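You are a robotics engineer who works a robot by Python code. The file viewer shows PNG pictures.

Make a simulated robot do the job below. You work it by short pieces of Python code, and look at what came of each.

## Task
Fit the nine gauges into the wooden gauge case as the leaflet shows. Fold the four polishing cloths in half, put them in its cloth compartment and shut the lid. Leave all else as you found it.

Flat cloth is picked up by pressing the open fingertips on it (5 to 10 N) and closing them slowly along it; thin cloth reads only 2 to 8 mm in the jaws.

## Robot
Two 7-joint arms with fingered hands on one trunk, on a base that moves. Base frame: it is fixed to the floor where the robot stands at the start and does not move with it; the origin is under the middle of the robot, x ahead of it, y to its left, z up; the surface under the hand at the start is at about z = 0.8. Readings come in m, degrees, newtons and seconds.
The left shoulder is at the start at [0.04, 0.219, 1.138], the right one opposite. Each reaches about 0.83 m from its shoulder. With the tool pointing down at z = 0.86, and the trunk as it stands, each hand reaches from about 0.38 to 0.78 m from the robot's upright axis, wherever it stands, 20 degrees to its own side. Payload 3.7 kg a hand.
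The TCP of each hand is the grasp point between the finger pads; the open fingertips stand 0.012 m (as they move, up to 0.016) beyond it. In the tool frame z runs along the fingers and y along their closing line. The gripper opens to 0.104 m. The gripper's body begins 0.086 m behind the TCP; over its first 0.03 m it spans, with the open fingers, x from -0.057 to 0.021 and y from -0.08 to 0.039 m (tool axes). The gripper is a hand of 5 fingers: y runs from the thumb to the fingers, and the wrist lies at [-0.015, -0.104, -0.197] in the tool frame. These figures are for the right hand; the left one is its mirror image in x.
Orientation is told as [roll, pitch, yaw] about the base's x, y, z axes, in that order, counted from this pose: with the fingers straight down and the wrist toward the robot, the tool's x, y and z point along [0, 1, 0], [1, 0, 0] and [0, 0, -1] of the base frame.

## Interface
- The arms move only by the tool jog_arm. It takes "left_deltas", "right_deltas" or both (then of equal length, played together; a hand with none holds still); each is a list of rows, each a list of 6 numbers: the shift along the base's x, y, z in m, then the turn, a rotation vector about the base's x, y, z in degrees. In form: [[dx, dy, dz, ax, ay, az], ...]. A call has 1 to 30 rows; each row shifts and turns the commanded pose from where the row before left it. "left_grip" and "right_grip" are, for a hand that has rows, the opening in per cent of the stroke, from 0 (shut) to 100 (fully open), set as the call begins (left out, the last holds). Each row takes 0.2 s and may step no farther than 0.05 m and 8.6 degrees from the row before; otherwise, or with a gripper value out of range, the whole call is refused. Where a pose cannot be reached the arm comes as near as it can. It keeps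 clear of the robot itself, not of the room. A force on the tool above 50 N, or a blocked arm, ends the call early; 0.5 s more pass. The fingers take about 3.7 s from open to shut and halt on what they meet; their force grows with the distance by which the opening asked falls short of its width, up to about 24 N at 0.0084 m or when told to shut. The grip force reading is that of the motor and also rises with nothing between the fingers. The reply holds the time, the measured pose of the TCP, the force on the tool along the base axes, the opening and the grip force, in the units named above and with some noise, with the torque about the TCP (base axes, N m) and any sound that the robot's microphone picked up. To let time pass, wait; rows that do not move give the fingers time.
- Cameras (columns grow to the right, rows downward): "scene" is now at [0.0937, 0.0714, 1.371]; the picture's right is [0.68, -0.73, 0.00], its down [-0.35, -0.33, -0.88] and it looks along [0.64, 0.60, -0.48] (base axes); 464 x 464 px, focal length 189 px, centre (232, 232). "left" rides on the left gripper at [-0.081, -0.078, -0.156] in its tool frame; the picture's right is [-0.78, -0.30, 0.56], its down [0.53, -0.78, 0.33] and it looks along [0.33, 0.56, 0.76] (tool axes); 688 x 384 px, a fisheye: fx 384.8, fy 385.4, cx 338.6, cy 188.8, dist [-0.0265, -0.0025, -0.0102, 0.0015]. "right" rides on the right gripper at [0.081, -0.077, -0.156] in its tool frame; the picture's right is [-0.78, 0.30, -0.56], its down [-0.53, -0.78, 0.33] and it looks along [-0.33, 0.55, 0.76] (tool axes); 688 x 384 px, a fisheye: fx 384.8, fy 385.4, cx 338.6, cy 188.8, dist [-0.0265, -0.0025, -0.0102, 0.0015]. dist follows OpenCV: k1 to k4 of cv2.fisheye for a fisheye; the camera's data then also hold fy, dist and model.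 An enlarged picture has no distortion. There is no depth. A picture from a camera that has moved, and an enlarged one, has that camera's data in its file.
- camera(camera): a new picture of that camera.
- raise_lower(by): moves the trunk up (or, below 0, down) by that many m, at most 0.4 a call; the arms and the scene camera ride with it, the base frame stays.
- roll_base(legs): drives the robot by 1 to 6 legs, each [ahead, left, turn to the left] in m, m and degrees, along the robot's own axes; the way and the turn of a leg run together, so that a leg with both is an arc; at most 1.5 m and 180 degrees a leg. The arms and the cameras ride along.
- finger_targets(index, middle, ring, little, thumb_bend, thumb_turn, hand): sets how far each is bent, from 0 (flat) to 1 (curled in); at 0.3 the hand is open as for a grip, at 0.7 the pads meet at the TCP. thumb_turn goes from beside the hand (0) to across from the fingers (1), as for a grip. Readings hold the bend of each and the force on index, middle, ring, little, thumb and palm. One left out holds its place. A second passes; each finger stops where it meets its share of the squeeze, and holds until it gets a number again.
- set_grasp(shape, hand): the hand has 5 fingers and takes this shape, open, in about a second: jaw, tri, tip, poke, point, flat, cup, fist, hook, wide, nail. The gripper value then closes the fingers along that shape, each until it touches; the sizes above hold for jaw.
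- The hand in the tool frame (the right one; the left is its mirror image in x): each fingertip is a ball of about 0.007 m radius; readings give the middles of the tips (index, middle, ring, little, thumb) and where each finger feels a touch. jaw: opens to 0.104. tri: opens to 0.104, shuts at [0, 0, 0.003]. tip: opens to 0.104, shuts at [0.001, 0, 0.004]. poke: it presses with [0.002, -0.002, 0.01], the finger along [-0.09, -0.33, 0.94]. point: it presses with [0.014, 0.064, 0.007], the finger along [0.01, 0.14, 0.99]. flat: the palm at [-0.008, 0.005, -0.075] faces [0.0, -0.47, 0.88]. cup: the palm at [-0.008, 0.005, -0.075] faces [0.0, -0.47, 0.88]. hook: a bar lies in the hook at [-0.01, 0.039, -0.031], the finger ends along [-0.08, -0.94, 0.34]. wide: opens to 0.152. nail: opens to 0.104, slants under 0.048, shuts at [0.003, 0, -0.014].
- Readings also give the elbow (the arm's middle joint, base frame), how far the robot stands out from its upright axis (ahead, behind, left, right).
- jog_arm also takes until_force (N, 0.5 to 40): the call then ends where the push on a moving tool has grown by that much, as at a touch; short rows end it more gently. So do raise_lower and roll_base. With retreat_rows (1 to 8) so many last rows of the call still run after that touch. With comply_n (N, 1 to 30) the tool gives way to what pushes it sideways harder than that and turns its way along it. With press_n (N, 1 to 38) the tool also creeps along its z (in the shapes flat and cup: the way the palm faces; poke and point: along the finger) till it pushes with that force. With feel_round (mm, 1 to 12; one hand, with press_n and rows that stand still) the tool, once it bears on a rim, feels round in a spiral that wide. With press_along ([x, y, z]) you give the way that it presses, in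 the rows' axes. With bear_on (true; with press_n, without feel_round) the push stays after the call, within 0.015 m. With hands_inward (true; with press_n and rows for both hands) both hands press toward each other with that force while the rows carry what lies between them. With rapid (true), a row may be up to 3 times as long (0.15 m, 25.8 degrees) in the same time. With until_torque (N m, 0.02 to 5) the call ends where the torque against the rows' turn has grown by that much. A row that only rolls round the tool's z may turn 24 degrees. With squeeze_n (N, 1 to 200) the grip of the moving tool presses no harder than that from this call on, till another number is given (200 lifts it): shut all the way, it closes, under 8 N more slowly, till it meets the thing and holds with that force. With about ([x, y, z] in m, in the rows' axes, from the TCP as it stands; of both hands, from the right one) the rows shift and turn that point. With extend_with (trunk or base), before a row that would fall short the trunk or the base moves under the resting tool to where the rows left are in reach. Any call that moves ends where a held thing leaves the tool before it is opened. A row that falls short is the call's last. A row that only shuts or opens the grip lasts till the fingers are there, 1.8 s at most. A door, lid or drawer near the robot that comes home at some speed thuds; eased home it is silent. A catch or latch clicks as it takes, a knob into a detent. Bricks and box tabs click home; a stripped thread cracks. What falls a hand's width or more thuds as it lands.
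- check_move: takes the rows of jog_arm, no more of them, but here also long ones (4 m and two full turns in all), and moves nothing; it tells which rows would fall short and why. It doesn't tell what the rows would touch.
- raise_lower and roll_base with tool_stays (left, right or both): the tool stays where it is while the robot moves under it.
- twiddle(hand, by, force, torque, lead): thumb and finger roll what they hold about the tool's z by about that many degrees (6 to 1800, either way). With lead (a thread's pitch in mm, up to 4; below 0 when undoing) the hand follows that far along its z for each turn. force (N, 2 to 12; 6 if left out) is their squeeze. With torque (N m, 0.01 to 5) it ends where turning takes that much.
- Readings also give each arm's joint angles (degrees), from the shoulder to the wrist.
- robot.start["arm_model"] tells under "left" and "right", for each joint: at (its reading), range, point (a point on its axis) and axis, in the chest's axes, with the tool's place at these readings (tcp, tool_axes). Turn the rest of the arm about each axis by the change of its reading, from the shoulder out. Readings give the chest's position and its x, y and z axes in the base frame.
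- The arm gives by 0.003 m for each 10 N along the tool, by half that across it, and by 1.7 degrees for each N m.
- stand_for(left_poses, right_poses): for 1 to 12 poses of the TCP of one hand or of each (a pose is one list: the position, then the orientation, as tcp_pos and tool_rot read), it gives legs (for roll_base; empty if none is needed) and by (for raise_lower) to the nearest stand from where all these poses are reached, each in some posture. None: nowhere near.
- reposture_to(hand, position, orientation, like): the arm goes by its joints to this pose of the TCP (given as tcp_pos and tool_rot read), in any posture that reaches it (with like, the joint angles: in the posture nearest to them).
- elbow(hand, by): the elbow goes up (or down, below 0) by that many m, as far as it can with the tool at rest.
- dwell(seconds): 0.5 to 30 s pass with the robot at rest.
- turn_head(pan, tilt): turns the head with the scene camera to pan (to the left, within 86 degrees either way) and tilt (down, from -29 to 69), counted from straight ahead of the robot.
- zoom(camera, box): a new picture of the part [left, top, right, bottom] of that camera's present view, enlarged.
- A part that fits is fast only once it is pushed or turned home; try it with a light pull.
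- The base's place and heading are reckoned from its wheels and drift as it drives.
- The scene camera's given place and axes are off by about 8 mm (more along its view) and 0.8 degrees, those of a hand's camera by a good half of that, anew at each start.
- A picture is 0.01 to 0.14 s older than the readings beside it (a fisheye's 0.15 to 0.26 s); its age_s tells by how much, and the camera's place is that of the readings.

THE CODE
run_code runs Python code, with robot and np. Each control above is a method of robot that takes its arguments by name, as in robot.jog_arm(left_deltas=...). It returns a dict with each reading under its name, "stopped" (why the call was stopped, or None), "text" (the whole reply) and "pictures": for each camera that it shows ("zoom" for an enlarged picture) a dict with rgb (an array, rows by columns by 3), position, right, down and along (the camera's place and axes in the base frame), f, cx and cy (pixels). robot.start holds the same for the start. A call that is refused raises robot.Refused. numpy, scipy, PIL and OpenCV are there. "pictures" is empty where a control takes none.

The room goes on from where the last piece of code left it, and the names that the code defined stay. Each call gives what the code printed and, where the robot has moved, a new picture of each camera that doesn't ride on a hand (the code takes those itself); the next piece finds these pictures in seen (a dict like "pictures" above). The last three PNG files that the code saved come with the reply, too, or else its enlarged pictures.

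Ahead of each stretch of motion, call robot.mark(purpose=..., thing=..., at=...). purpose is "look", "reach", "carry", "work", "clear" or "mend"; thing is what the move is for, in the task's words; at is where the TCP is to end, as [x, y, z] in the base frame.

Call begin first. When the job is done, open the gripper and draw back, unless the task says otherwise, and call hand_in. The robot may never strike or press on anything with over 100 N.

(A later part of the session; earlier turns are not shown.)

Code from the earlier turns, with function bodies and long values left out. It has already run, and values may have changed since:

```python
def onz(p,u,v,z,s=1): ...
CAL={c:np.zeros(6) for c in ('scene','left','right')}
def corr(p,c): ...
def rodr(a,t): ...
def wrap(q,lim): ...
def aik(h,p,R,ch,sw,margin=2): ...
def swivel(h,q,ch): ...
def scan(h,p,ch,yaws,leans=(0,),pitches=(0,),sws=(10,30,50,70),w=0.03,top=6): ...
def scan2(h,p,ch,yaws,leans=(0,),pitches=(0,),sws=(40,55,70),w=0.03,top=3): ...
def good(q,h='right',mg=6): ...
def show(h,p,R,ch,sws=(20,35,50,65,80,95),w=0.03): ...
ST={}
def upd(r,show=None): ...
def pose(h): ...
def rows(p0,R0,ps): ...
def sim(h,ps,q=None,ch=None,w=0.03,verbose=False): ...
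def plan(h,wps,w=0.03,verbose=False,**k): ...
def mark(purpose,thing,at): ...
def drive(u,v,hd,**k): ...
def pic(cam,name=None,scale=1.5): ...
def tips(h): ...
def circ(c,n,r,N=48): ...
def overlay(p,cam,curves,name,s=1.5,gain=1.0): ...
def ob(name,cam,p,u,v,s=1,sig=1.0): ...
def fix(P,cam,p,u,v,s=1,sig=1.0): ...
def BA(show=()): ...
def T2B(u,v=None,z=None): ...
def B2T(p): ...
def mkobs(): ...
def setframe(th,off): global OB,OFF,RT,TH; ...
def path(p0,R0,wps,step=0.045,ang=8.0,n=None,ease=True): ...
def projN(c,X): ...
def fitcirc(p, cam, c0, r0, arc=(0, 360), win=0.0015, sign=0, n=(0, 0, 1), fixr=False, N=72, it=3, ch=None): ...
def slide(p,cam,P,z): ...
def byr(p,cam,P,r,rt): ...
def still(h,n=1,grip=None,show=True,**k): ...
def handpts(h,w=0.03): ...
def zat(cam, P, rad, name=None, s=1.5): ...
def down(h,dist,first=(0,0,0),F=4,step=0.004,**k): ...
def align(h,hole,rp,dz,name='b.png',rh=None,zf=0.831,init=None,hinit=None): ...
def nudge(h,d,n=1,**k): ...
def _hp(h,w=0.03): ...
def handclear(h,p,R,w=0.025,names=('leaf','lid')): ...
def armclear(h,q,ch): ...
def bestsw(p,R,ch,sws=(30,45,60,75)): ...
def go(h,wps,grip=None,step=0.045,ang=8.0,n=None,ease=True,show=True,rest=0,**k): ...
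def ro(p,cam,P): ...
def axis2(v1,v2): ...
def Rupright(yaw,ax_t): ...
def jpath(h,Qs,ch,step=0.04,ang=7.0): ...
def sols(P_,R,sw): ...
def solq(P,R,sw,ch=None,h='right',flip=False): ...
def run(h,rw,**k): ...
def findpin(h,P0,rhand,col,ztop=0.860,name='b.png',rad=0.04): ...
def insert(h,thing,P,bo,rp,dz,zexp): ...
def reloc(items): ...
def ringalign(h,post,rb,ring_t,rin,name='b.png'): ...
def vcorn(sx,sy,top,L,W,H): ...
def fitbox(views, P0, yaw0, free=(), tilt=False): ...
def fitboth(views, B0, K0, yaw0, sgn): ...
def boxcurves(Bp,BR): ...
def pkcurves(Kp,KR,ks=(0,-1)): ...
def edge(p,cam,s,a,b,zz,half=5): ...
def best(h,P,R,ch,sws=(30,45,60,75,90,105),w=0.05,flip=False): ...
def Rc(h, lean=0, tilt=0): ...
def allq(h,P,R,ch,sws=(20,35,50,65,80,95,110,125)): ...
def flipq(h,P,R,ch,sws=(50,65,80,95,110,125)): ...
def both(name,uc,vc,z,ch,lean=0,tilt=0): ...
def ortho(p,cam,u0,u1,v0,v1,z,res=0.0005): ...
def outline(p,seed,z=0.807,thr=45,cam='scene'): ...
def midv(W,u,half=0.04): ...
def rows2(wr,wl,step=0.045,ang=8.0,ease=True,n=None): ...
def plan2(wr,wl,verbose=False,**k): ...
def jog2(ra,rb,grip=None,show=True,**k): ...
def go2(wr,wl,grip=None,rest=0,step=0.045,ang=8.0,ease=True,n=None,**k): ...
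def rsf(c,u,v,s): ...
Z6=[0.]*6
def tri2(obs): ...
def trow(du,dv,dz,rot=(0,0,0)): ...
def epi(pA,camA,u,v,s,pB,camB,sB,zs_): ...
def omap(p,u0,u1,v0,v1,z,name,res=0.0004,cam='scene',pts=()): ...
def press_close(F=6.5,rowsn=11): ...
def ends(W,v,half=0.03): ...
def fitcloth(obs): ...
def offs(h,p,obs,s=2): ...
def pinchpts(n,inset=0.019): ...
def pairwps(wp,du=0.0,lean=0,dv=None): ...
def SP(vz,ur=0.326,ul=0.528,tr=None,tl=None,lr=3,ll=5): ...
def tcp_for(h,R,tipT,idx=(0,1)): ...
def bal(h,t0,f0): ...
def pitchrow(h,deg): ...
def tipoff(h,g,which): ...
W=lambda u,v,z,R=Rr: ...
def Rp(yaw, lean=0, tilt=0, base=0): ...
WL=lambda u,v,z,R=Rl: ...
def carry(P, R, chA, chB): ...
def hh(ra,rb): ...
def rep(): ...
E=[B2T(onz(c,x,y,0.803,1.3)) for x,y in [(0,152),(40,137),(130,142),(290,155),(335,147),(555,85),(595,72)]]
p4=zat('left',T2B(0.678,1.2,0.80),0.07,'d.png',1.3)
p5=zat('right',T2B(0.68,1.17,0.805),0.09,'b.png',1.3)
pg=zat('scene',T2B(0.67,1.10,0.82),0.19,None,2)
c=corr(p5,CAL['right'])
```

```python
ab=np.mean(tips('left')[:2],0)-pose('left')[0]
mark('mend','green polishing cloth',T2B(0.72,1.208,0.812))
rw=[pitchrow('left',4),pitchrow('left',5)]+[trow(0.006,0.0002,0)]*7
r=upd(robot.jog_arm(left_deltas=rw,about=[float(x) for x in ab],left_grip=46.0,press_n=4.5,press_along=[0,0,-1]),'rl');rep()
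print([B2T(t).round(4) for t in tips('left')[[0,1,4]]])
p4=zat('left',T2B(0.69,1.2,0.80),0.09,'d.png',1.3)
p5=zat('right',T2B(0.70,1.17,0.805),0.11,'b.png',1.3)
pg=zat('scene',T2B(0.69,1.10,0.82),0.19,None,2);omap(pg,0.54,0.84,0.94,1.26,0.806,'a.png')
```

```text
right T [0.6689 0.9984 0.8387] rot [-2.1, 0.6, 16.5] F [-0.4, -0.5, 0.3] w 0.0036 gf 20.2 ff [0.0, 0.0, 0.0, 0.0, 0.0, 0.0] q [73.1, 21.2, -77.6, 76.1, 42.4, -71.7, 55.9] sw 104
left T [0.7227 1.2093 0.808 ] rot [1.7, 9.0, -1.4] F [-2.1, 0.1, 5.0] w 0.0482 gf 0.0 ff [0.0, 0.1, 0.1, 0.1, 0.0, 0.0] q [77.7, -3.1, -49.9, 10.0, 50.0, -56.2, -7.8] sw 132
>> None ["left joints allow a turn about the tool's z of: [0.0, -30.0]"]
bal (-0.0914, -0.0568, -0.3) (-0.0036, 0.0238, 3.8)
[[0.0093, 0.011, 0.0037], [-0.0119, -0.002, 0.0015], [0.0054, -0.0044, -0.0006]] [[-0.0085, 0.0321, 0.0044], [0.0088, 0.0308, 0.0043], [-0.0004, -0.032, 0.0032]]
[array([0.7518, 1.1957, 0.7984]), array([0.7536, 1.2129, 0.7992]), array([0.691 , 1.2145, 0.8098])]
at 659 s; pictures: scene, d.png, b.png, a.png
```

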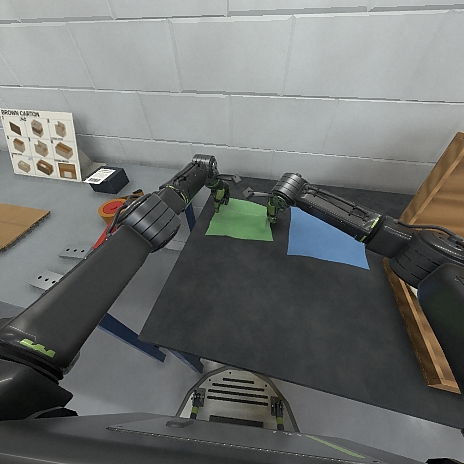

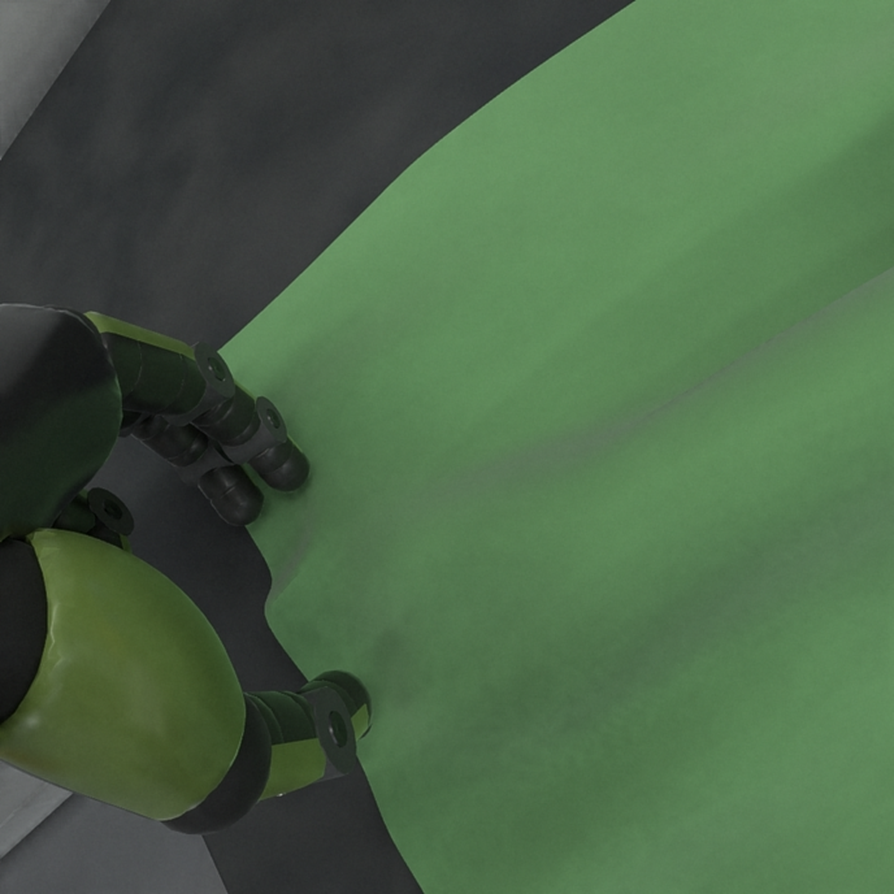

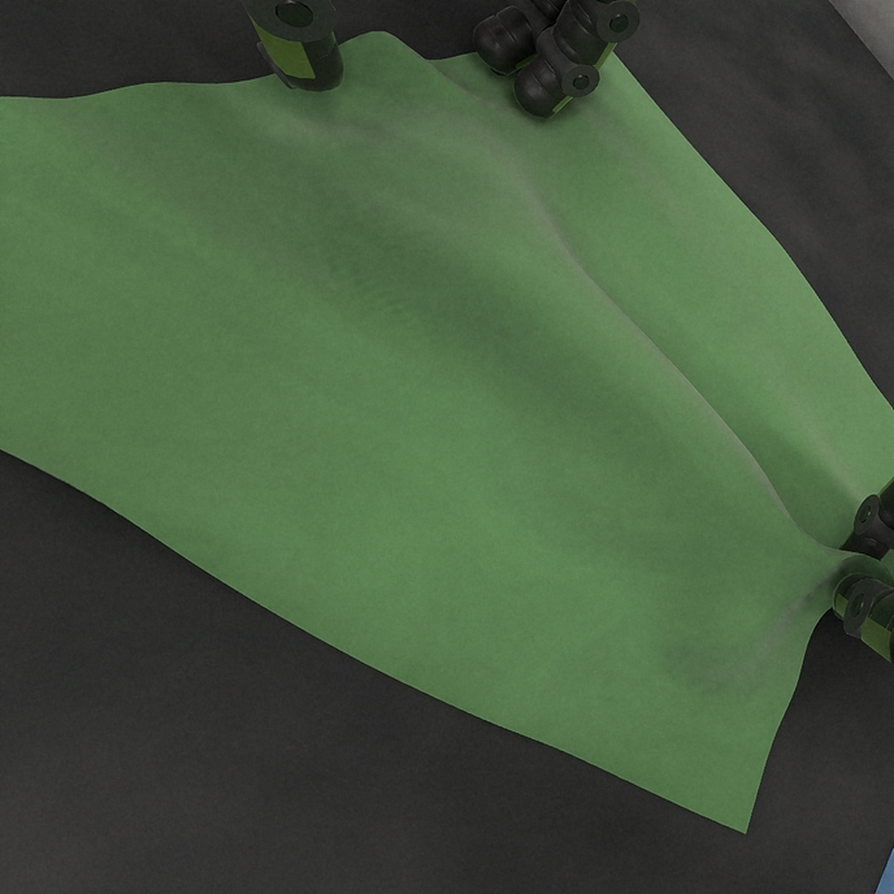

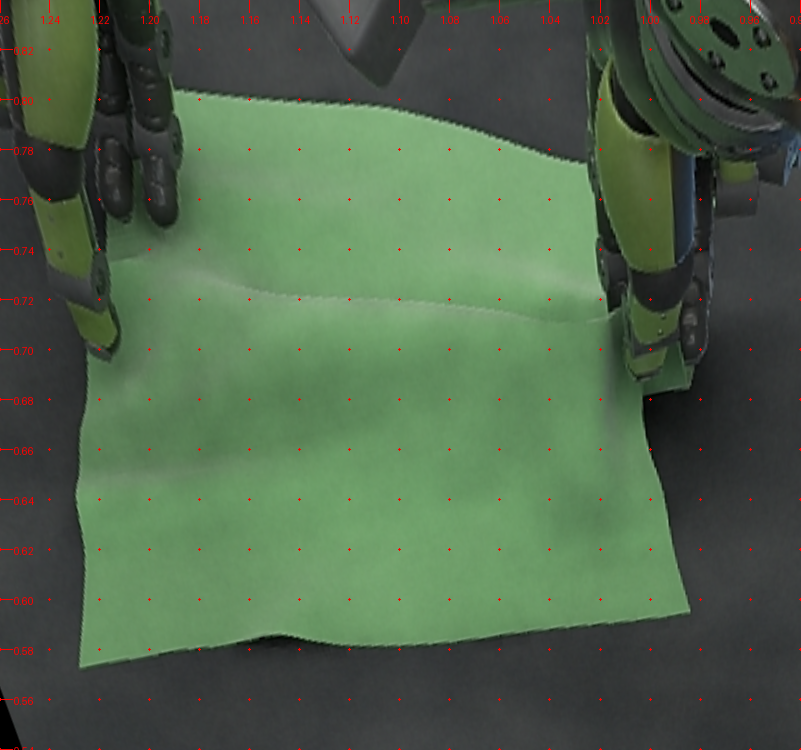

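```python
RL=Rp(-4,0.5,0,0)
p0,R0=pose('left')
mark('reach','green polishing cloth',T2B(0.6935,1.203,0.807))
r=go('left',[(p0+[0,0,0.016],R0),(T2B(0.6935,1.203,0.828),RL),(T2B(0.6935,1.203,0.809),RL)],grip=53,step=0.012,ang=4,rest=1)
t0l=np.array(ST['left_torque']);f0l=np.array(ST['left_wrist_force'])
r=still('left',4,press_n=8);rep()
print([B2T(t).round(4) for t in tips('left')[[0,1,4]]])
p4=zat('left',T2B(0.69,1.2,0.80),0.06,'d.png',1.3)
p5=zat('right',T2B(0.70,1.17,0.805),0.09,'b.png',1.3)
```

```text
left T [0.6916 1.203  0.8076] rot [0.7, 0.4, 4.8] F [0.1, 0.2, 0.9] w 0.0551 gf 0.0 ff [0.0, 0.0, 0.0, 0.0, 0.0, 0.1] q [62.6, 16.0, -55.5, 59.0, 39.0, -62.8, 24.3] sw 125
>> None ["left joints allow a turn about the tool's z of: [50.0, -70.0]"]
left T [0.6921 1.2034 0.8052] rot [0.6, 0.3, 4.8] F [-1.0, -0.2, 8.4] w 0.0551 gf 0.0 ff [0.0, 0.0, 0.1, 0.1, 0.3, 0.0] q [62.5, 15.7, -55.4, 58.1, 39.0, -62.1, 23.9] sw 125
>> None ["left joints allow a turn about the tool's z of: [50.0, -60.0]"]
bal (44.6948, 320.1686, -0.0) (-0.0006, -0.0039, 7.5)
[[0.0093, 0.011, 0.0037], [-0.0119, -0.002, 0.0015], [0.0054, -0.0044, -0.0006]] [[-0.0088, 0.0346, 0.0033], [0.0093, 0.0341, 0.0032], [-0.0005, -0.0361, 0.0023]]
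[array([0.7261, 1.1924, 0.8016]), array([0.7267, 1.2105, 0.8019]), array([0.6561, 1.2053, 0.8031])]
at 662 s; pictures: scene, d.png, b.png
```

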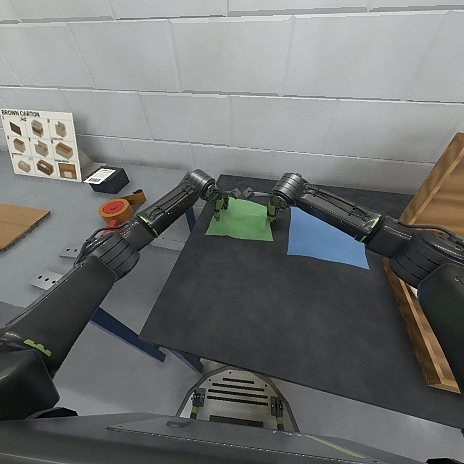

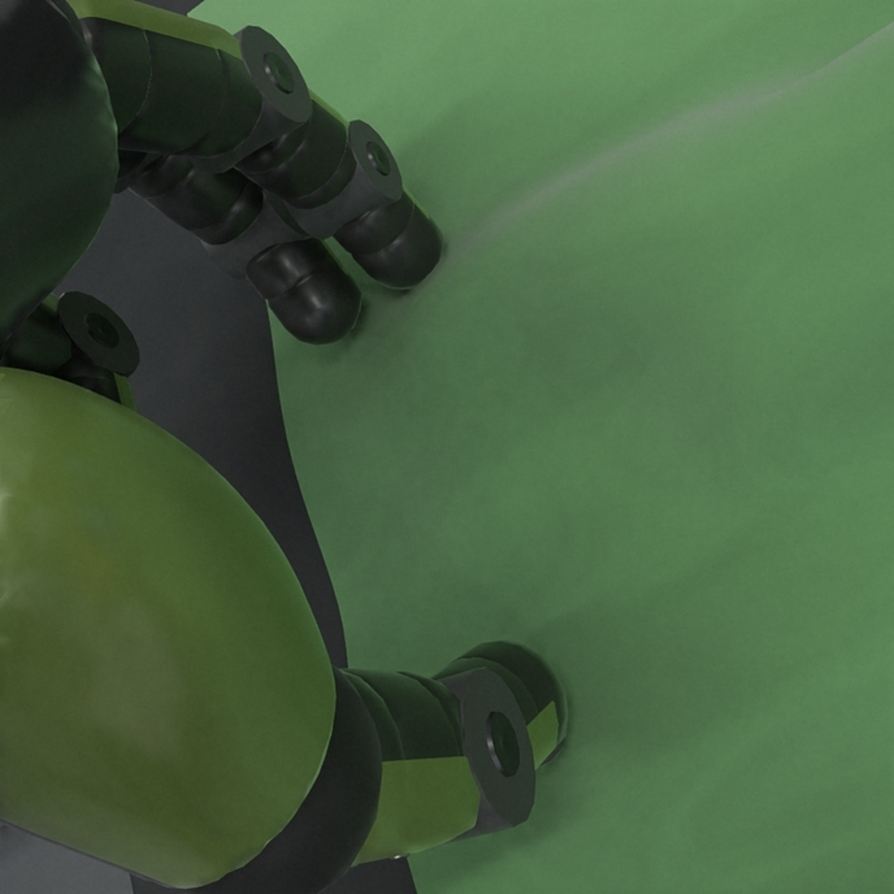

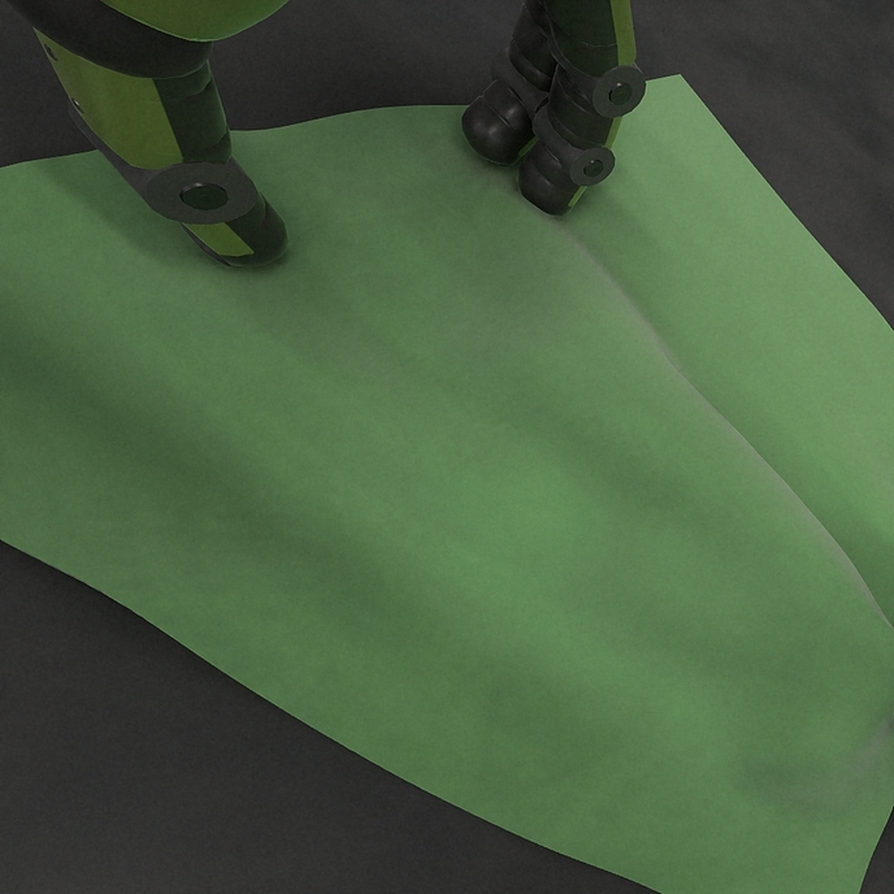

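```python
mark('work','green polishing cloth',T2B(0.6925,1.203,0.806))
r=still('left',5,grip=24,press_n=8);rep()
p4=zat('left',T2B(0.69,1.2,0.80),0.06,'d.png',1.3)
p5=zat('right',T2B(0.70,1.17,0.805),0.09,'b.png',1.3)
```

```text
left T [0.6932 1.2034 0.8038] rot [0.6, 0.0, 4.8] F [2.5, 0.2, 5.4] w 0.0139 gf 4.2 ff [0.1, 0.0, 0.0, 0.1, 0.0, 0.0] q [62.3, 15.9, -55.4, 58.5, 38.6, -61.8, 24.2] sw 125
>> None ["left joints allow a turn about the tool's z of: [50.0, -60.0]"]
bal (-0.0798, -0.4421, -0.1) (-0.001, 0.0101, 4.5)
[[0.0093, 0.011, 0.0037], [-0.0119, -0.002, 0.0015], [0.0054, -0.0044, -0.0006]] [[-0.0077, 0.0112, 0.002], [0.0093, 0.0075, 0.0004], [-0.0007, -0.0056, -0.0011]]
at 664 s; pictures: scene, d.png, b.png
```

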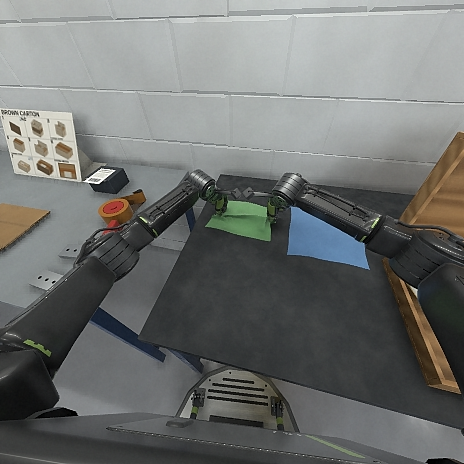

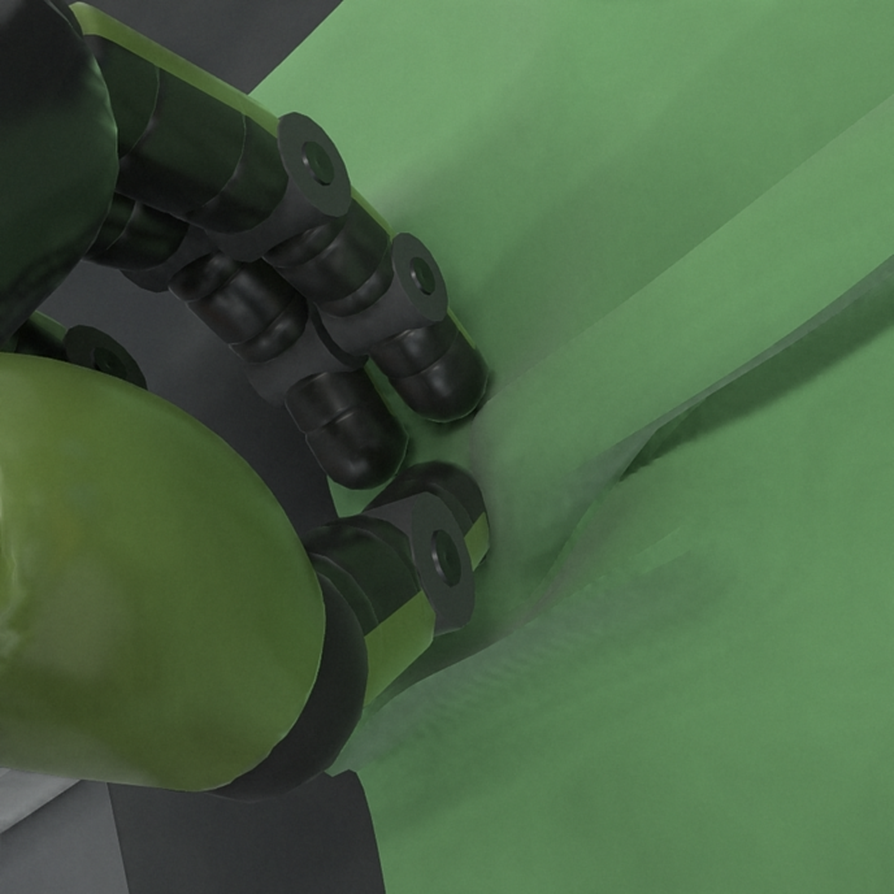

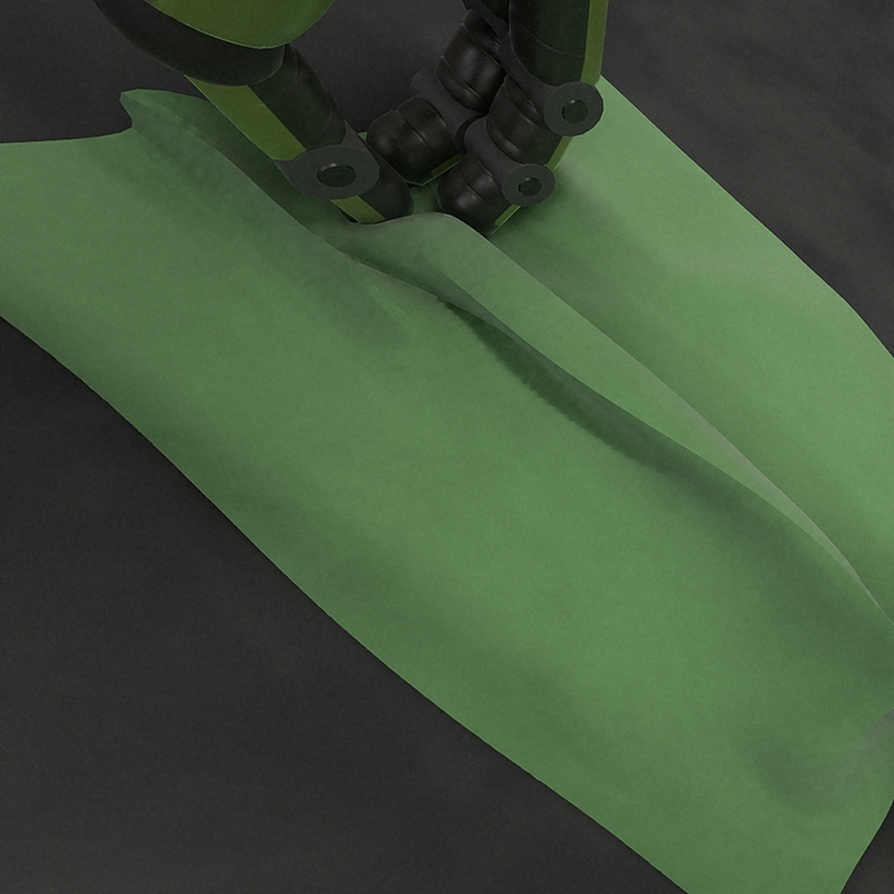

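```python
mark('mend','green polishing cloth',T2B(0.675,1.203,0.84))
r=upd(robot.jog_arm(left_deltas=[trow(0,0,0.008),trow(0,0,0.016)]),None)
r=go('left',[(T2B(0.672,1.205,0.84),Rp(-7,0.5,0,0))],grip=42,step=0.008,rest=2)
p4=zat('left',T2B(0.68,1.2,0.80),0.08,'d.png',1.3)
p5=zat('right',T2B(0.68,1.17,0.805),0.10,'b.png',1.3)
pg=zat('scene',T2B(0.69,1.10,0.82),0.19,None,2);omap(pg,0.54,0.84,0.94,1.26,0.806,'a.png')
```

```text
>> stopped in row 2 (left hand): the held thing left the tool; the commanded pose is now the measured one ["left joints allow a turn about the tool's z of: [50.0, -70.0]", 'stopped in row 2 (left hand): the held thing left the tool; the commanded pose is now the measured one']
left T [0.6715 1.2039 0.8406] rot [0.7, -0.1, 1.5] F [0.1, 0.1, 1.0] w 0.0403 gf 0.0 ff [0.0, 0.0, 0.0, 0.0, 0.0, 0.0] q [62.4, 20.5, -53.9, 69.4, 41.1, -68.1, 23.5] sw 125
>> None ["left joints allow a turn about the tool's z of: [60.0, -80.0]"]
at 667 s; pictures: scene, d.png, b.png, a.png
```

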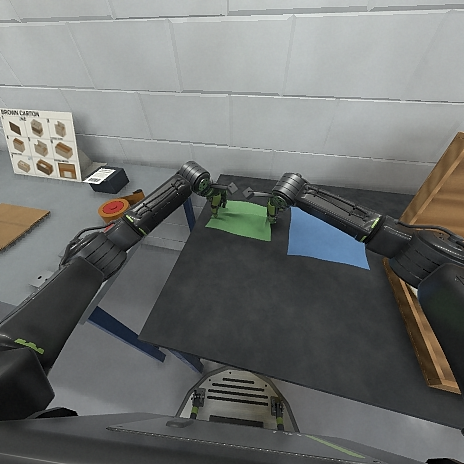

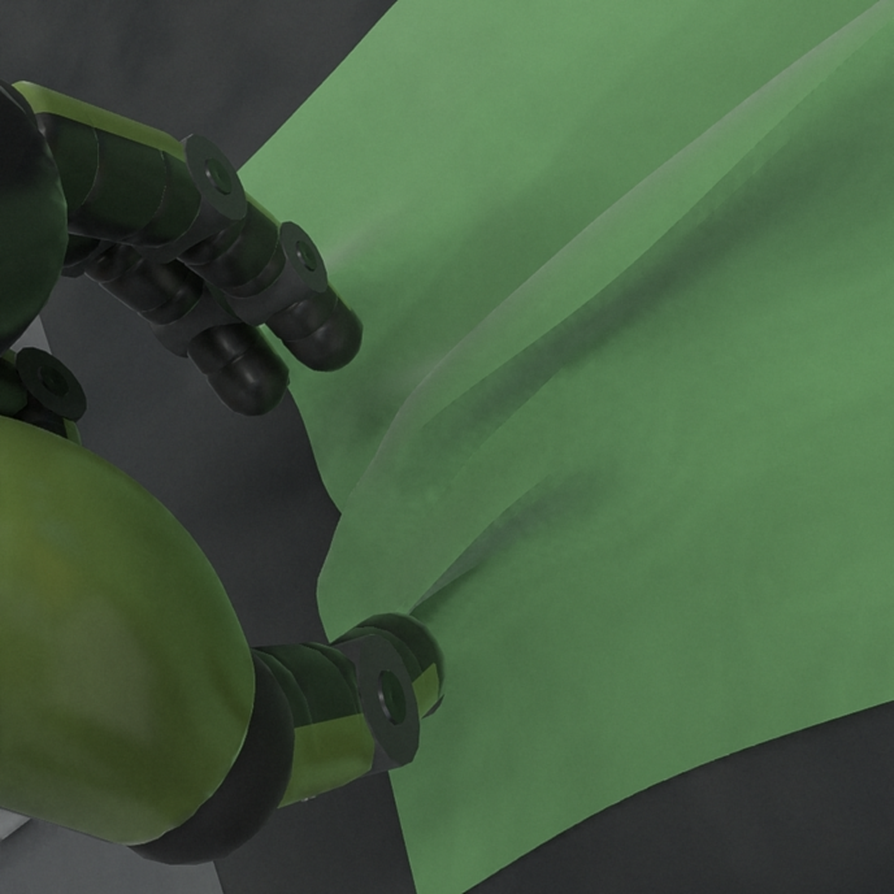

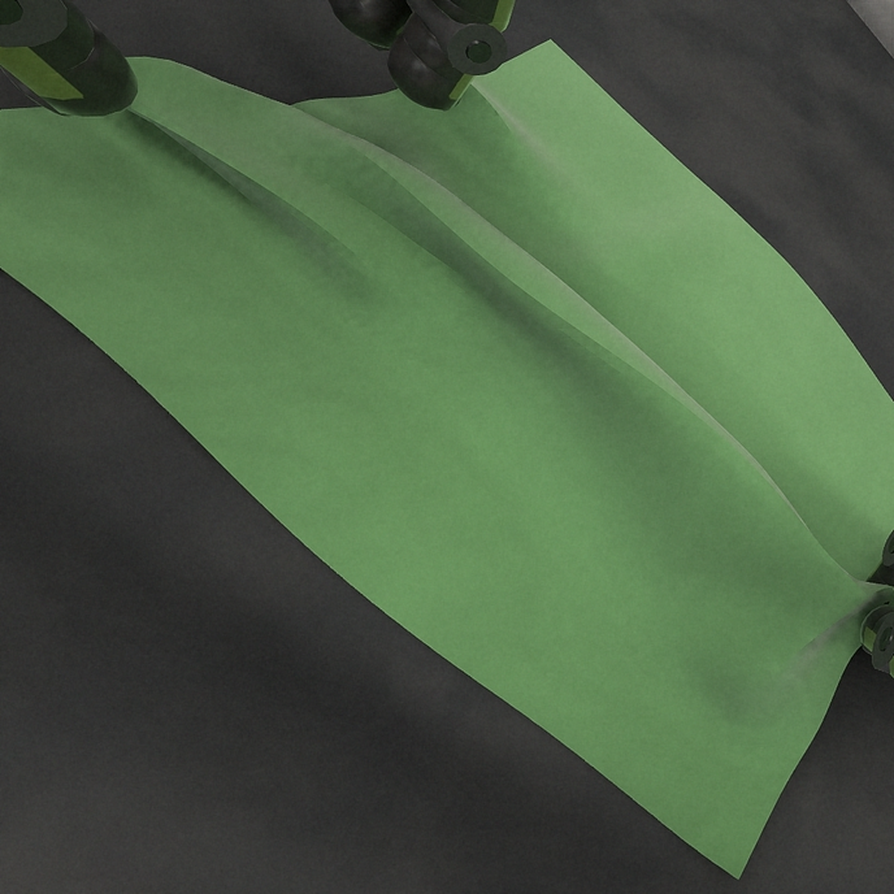

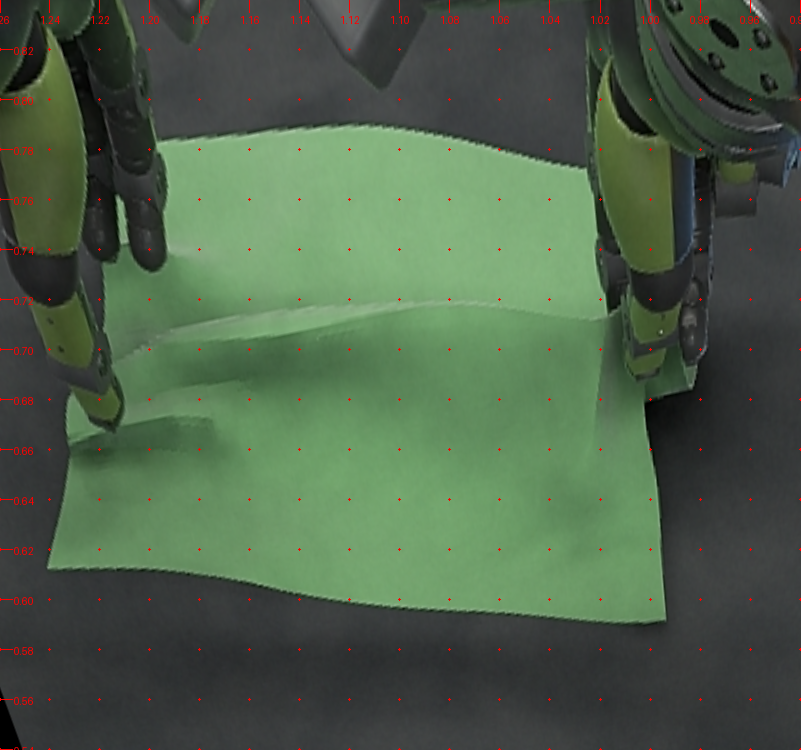

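```python
p6=zat('scene',T2B(0.67,1.21,0.81),0.04,'a.png',2)
print(tri2([(p4,'left',317,600,1.3),(p5,'right',150,57,1.3)]),tri2([(p4,'left',342,515,1.3),(p5,'right',292,104,1.3)]))
c=corr(p4,CAL['left'])
for n,x,y in [('crest',410,610),('crest',470,550),('crest',540,480),('ridge',400,410),('ridge',480,310)]: print(n,[B2T(onz(c,x,y,z,1.3)).round(3) for z in (0.80,0.808,0.816)])
c=corr(p5,CAL['right'])
for n,x,y in [('crest',140,112),('crest',220,155),('crest',310,215),('ridge',350,135),('ridge',450,195)]: print(n,[B2T(onz(c,x,y,z,1.3)).round(3) for z in (0.806,0.814,0.822)])
print('FL',B2T(onz(c,551,40,0.803,1.3)))
```

```text
(array([0.6604, 1.2224, 0.8236]), np.float64(13.6)) (array([0.6818, 1.219 , 0.8052]), np.float64(21.2))
crest [array([0.654, 1.217, 0.8  ]), array([0.651, 1.213, 0.808]), array([0.649, 1.21 , 0.816])]
crest [array([0.657, 1.2  , 0.8  ]), array([0.654, 1.197, 0.808]), array([0.651, 1.194, 0.816])]
crest [array([0.66, 1.18, 0.8 ]), array([0.657, 1.179, 0.808]), array([0.654, 1.177, 0.816])]
ridge [array([0.69 , 1.198, 0.8  ]), array([0.686, 1.196, 0.808]), array([0.682, 1.193, 0.816])]
ridge [array([0.697, 1.172, 0.8  ]), array([0.693, 1.17 , 0.808]), array([0.688, 1.169, 0.816])]
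crest [array([0.661, 1.228, 0.806]), array([0.657, 1.222, 0.814]), array([0.653, 1.215, 0.822])]
crest [array([0.665, 1.214, 0.806]), array([0.661, 1.208, 0.814]), array([0.657, 1.202, 0.822])]
crest [array([0.668, 1.194, 0.806]), array([0.664, 1.189, 0.814]), array([0.66 , 1.183, 0.822])]
ridge [array([0.695, 1.21 , 0.806]), array([0.69 , 1.204, 0.814]), array([0.685, 1.198, 0.822])]
ridge [array([0.702, 1.186, 0.806]), array([0.697, 1.181, 0.814]), array([0.692, 1.176, 0.822])]
FL [0.7864 1.2241 0.803 ]
at 667 s; pictures: a.png
```

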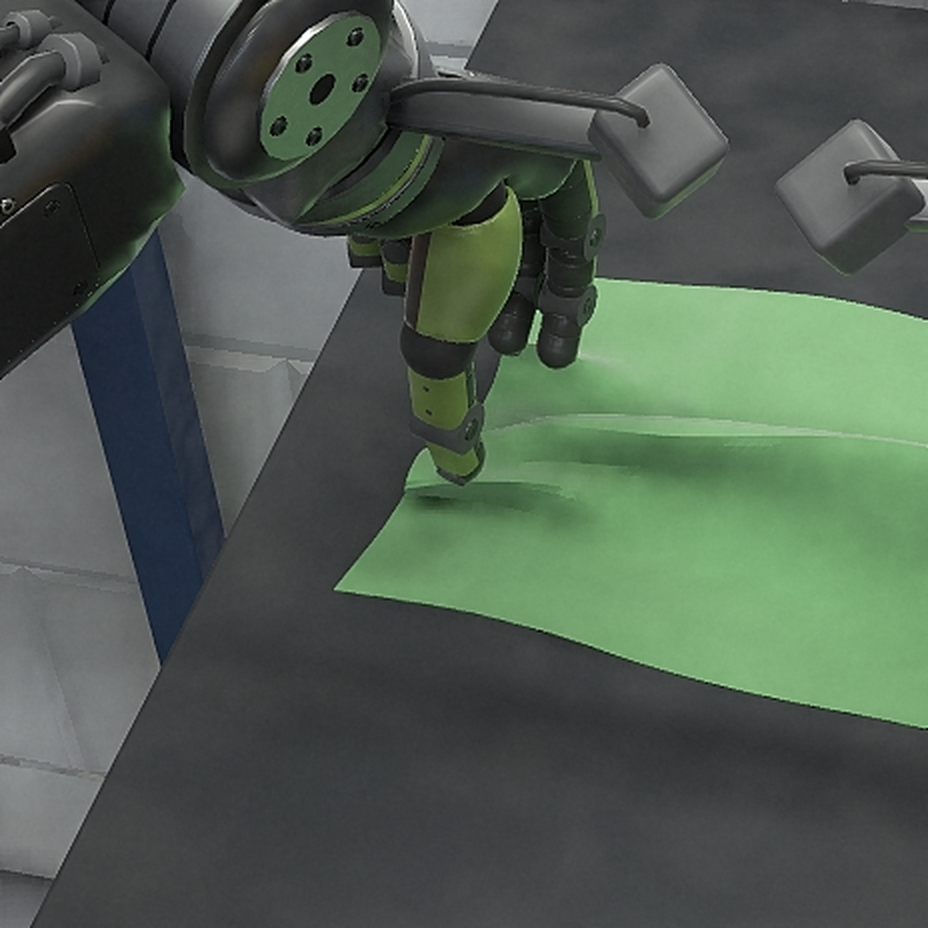

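```python
RLt=Rp(-8,0.5,-20,0)
to=np.array(ST['left_fingertips'][4])
WT=lambda u,v,z,R=RLt:(T2B(u,v,z)-R@to,R)
plan('left',[WT(0.636,1.214,0.822),WT(0.636,1.214,0.805),WT(0.606,1.213,0.803)],step=0.012,ang=5)
mark('mend','green polishing cloth',WT(0.606,1.213,0.803)[0])
r=go('left',[WT(0.636,1.215,0.822),WT(0.636,1.215,0.8045)],step=0.012,ang=5)
r=upd(robot.jog_arm(left_deltas=[Z6]*3+[trow(-0.005,-0.0003,0)]*6,press_n=4,press_along=[0,0,-1]),'l')
print([B2T(t).round(4) for t in tips('left')[[0,1,4]]])
p4=zat('left',T2B(0.67,1.2,0.80),0.08,'d.png',1.3)
p5=zat('right',T2B(0.68,1.17,0.805),0.10,'b.png',1.3)
pg=zat('scene',T2B(0.69,1.10,0.82),0.19,None,2);omap(pg,0.54,0.84,0.94,1.26,0.806,'a.png')
```

```text
sim worst (np.float64(0.102), 'table/arm', 8) err 0.0002 end q [ 45.  32. -53.  94.  18. -53.  39.] sw 123 rows 9
every row is in reach
left T [0.6629 1.2106 0.8178] rot [3.2, -19.5, 0.1] F [-0.1, 1.0, 2.2] w 0.0403 gf 0.0 ff [0.1, 0.0, 0.0, 0.0, 0.8, 0.0] q [48.3, 28.4, -52.5, 85.7, 20.7, -50.7, 35.0] sw 124
>> None ["left joints allow a turn about the tool's z of: [100.0, -130.0]"]
left T [0.6335 1.2097 0.8173] rot [3.3, -19.6, 0.1] F [2.0, 1.2, 5.2] w 0.0429 gf 0.0 ff [0.0, 0.0, 0.1, 0.0, 3.7, 0.0] q [44.6, 31.5, -51.6, 93.6, 18.3, -53.8, 37.7] sw 124
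>> None ["left joints allow a turn about the tool's z of: [130.0, -160.0]"]
[array([0.661 , 1.1969, 0.8225]), array([0.6629, 1.2142, 0.8239]), array([0.6074, 1.2138, 0.8046])]
at 671 s; pictures: scene, d.png, b.png, a.png
```

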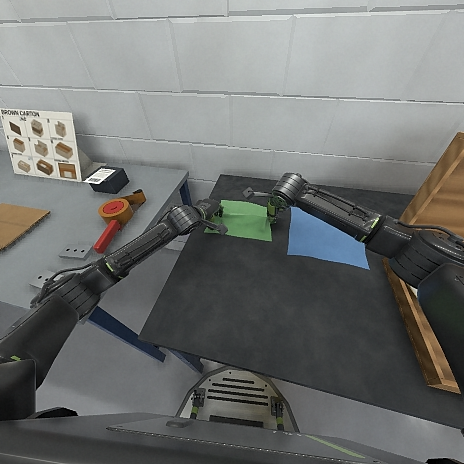

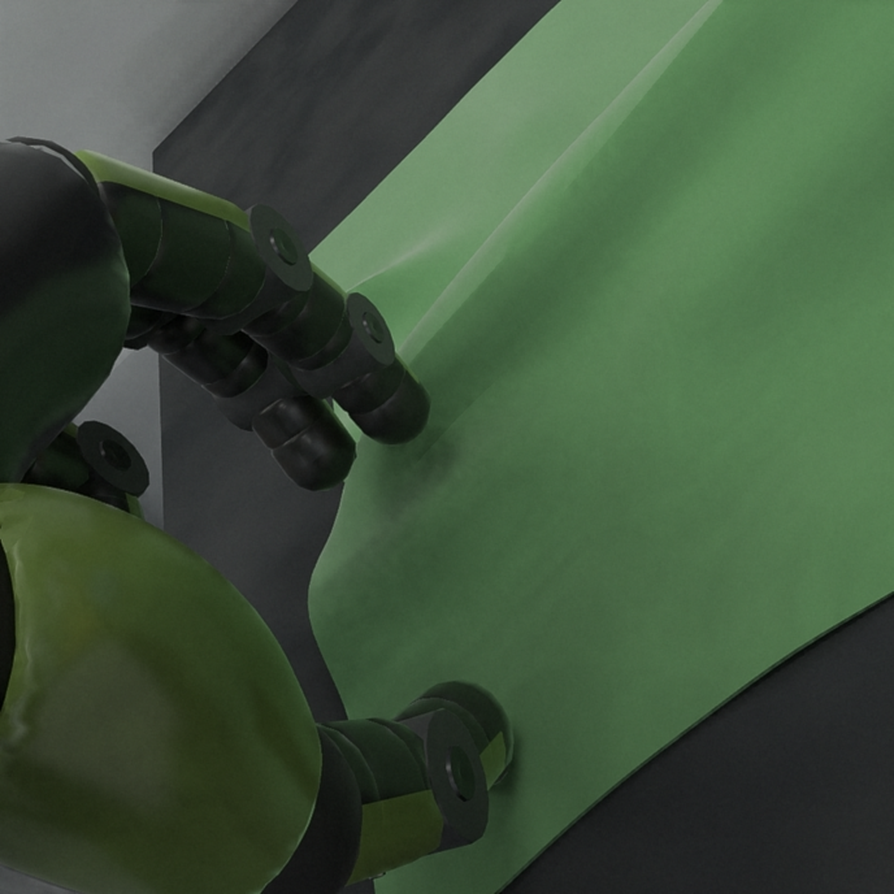

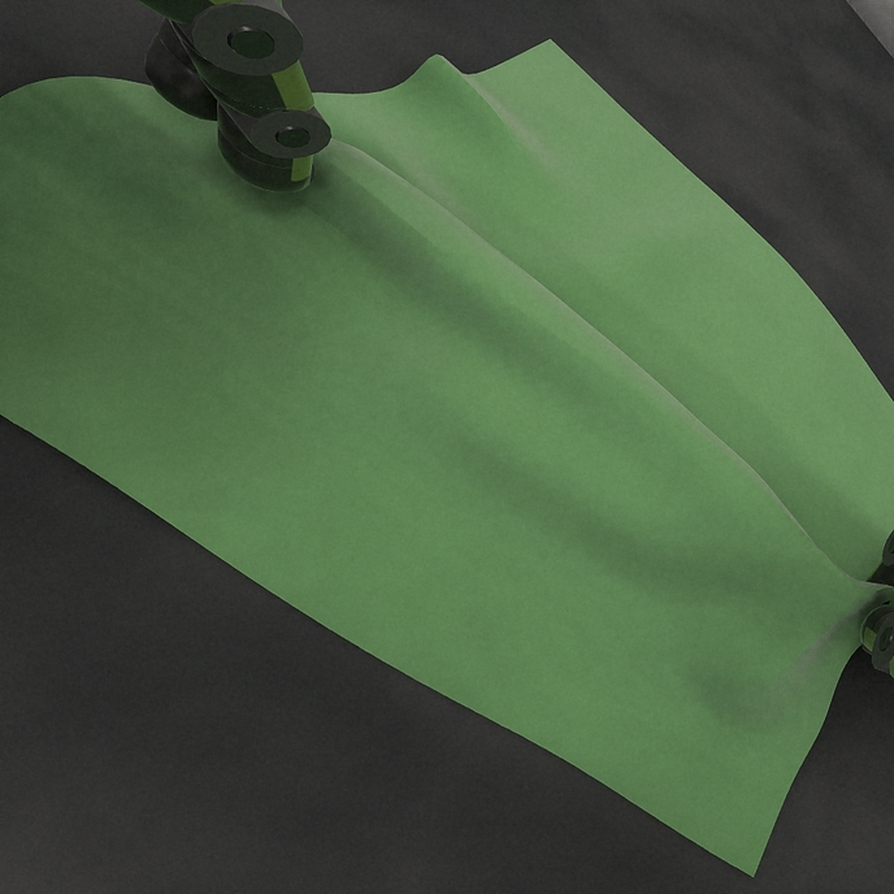

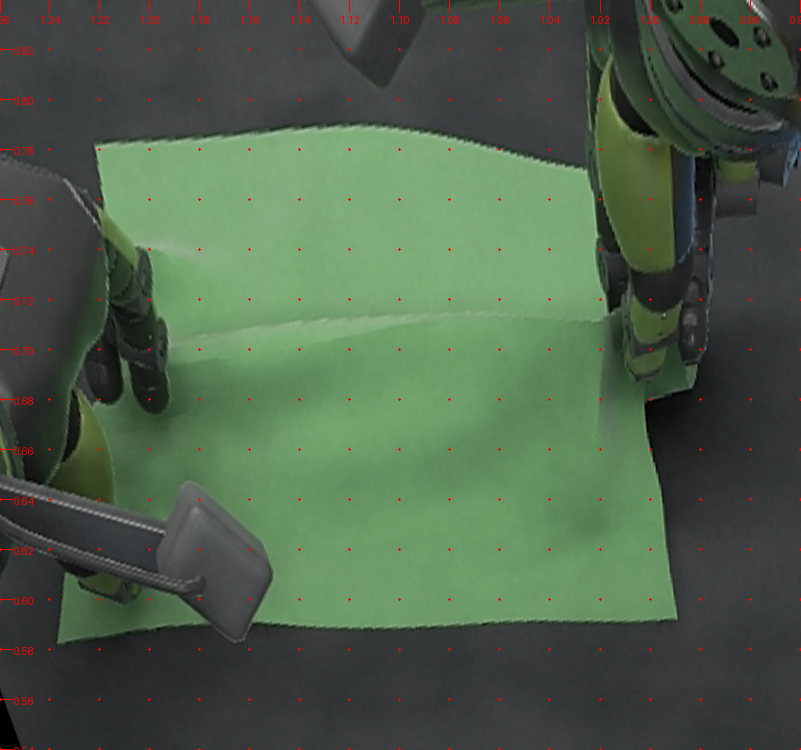

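```python
RL=Rp(-7,1,0,0)
p0,R0=pose('left')
mark('reach','green polishing cloth',T2B(0.682,1.203,0.806))
r=go('left',[(p0+[0,0,0.02],R0),(T2B(0.681,1.203,0.838),RL),(T2B(0.682,1.203,0.809),RL)],grip=36,step=0.015,ang=5,rest=1)
t0l=np.array(ST['left_torque']);f0l=np.array(ST['left_wrist_force'])
r=still('left',4,press_n=7);rep()
print([B2T(t).round(4) for t in tips('left')[[0,1,4]]])
p4=zat('left',T2B(0.68,1.2,0.80),0.06,'d.png',1.3)
p5=zat('right',T2B(0.68,1.17,0.805),0.09,'b.png',1.3)
```

```text
left T [0.6813 1.202  0.807 ] rot [1.0, 0.3, 1.2] F [0.1, 0.2, 0.5] w 0.0356 gf 0.2 ff [0.0, 0.0, 0.1, 0.1, 0.0, 0.0] q [60.5, 17.4, -53.1, 62.8, 39.2, -63.7, 20.5] sw 127
>> None ["left joints allow a turn about the tool's z of: [50.0, -70.0]"]
left T [0.6817 1.2019 0.806 ] rot [0.9, 0.2, 1.2] F [-0.8, -0.4, 7.3] w 0.0363 gf 0.0 ff [0.0, 0.0, 0.0, 0.1, 0.1, 0.0] q [60.4, 17.2, -53.1, 62.2, 39.2, -63.3, 20.2] sw 127
>> None ["left joints allow a turn about the tool's z of: [50.0, -70.0]"]
bal (-0.4722, -0.3285, -0.1) (0.0011, -0.0163, 6.8)
[[0.0093, 0.011, 0.0037], [-0.0119, -0.002, 0.0015], [0.0054, -0.0044, -0.0006]] [[-0.0086, 0.026, 0.0043], [0.0088, 0.0263, 0.0038], [0.0, -0.0271, 0.0036]]
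[array([0.7064, 1.1902, 0.8015]), array([0.7089, 1.2074, 0.8022]), array([0.6548, 1.2054, 0.8025])]
at 674 s; pictures: scene, d.png, b.png
```

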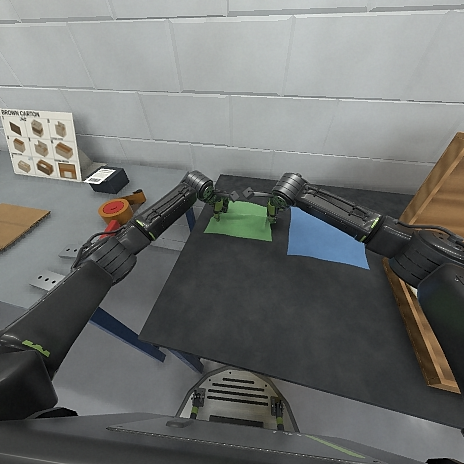

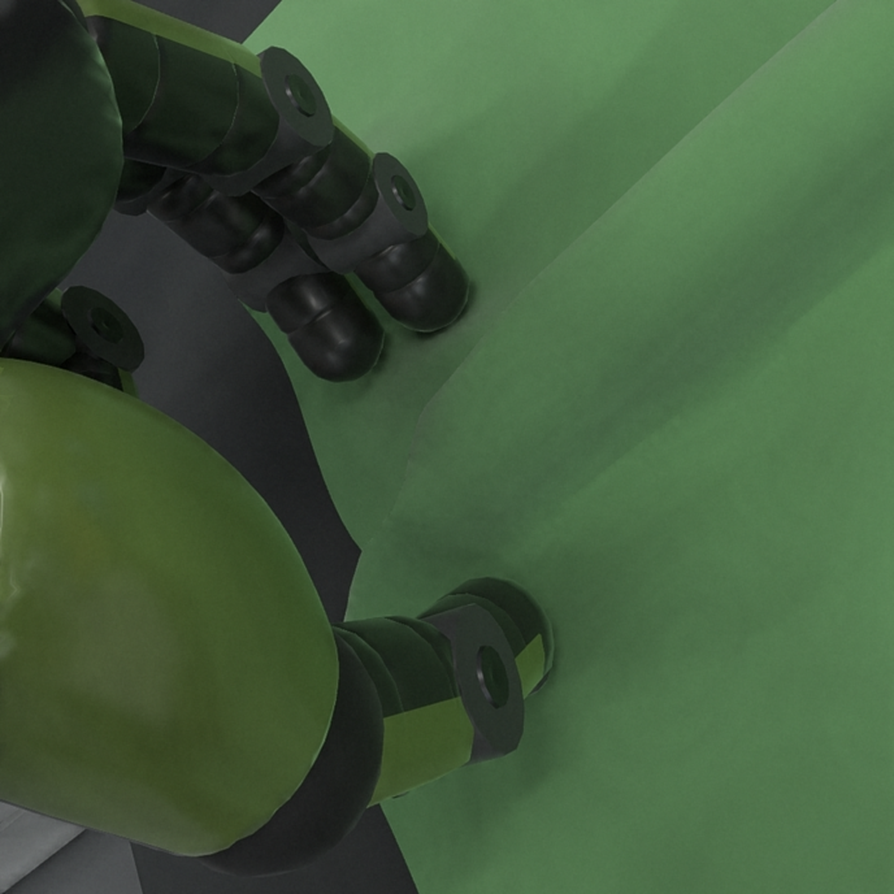

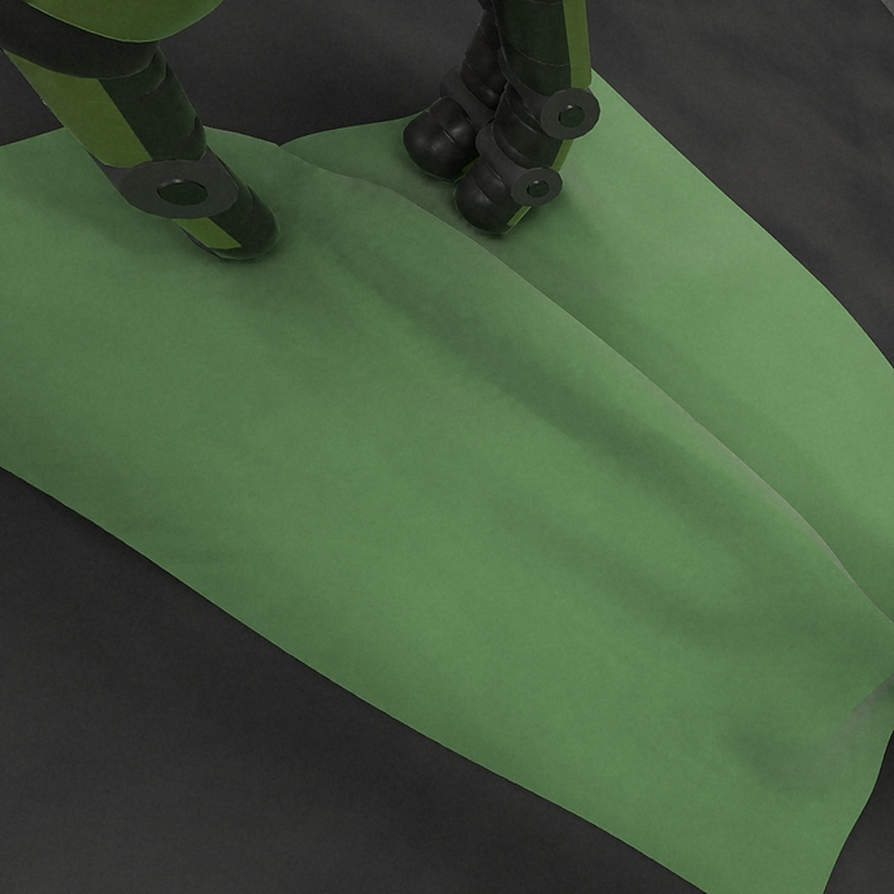

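```python
mark('work','green polishing cloth',T2B(0.682,1.202,0.806))
r=still('left',5,grip=14,press_n=6,squeeze_n=7);rep()
p4=zat('left',T2B(0.68,1.2,0.80),0.06,'d.png',1.3)
p5=zat('right',T2B(0.68,1.17,0.805),0.09,'b.png',1.3)
```

```text
left T [0.6832 1.2019 0.8051] rot [0.9, -0.2, 1.2] F [2.7, 0.3, 5.4] w 0.0195 gf 6.8 ff [0.1, 0.0, 0.0, 0.0, 0.0, 0.0] q [60.2, 17.3, -53.0, 62.5, 38.8, -62.9, 20.5] sw 127
>> None ["left joints allow a turn about the tool's z of: [50.0, -70.0]"]
bal (0.0677, -0.2442, -0.2) (-0.007, 0.025, 4.9)
[[0.0093, 0.011, 0.0037], [-0.0119, -0.002, 0.0015], [0.0054, -0.0044, -0.0006]] [[-0.0095, 0.0176, 0.0031], [0.0087, 0.0138, 0.0021], [-0.0005, -0.0095, 0.0012]]
at 676 s; pictures: scene, d.png, b.png
```

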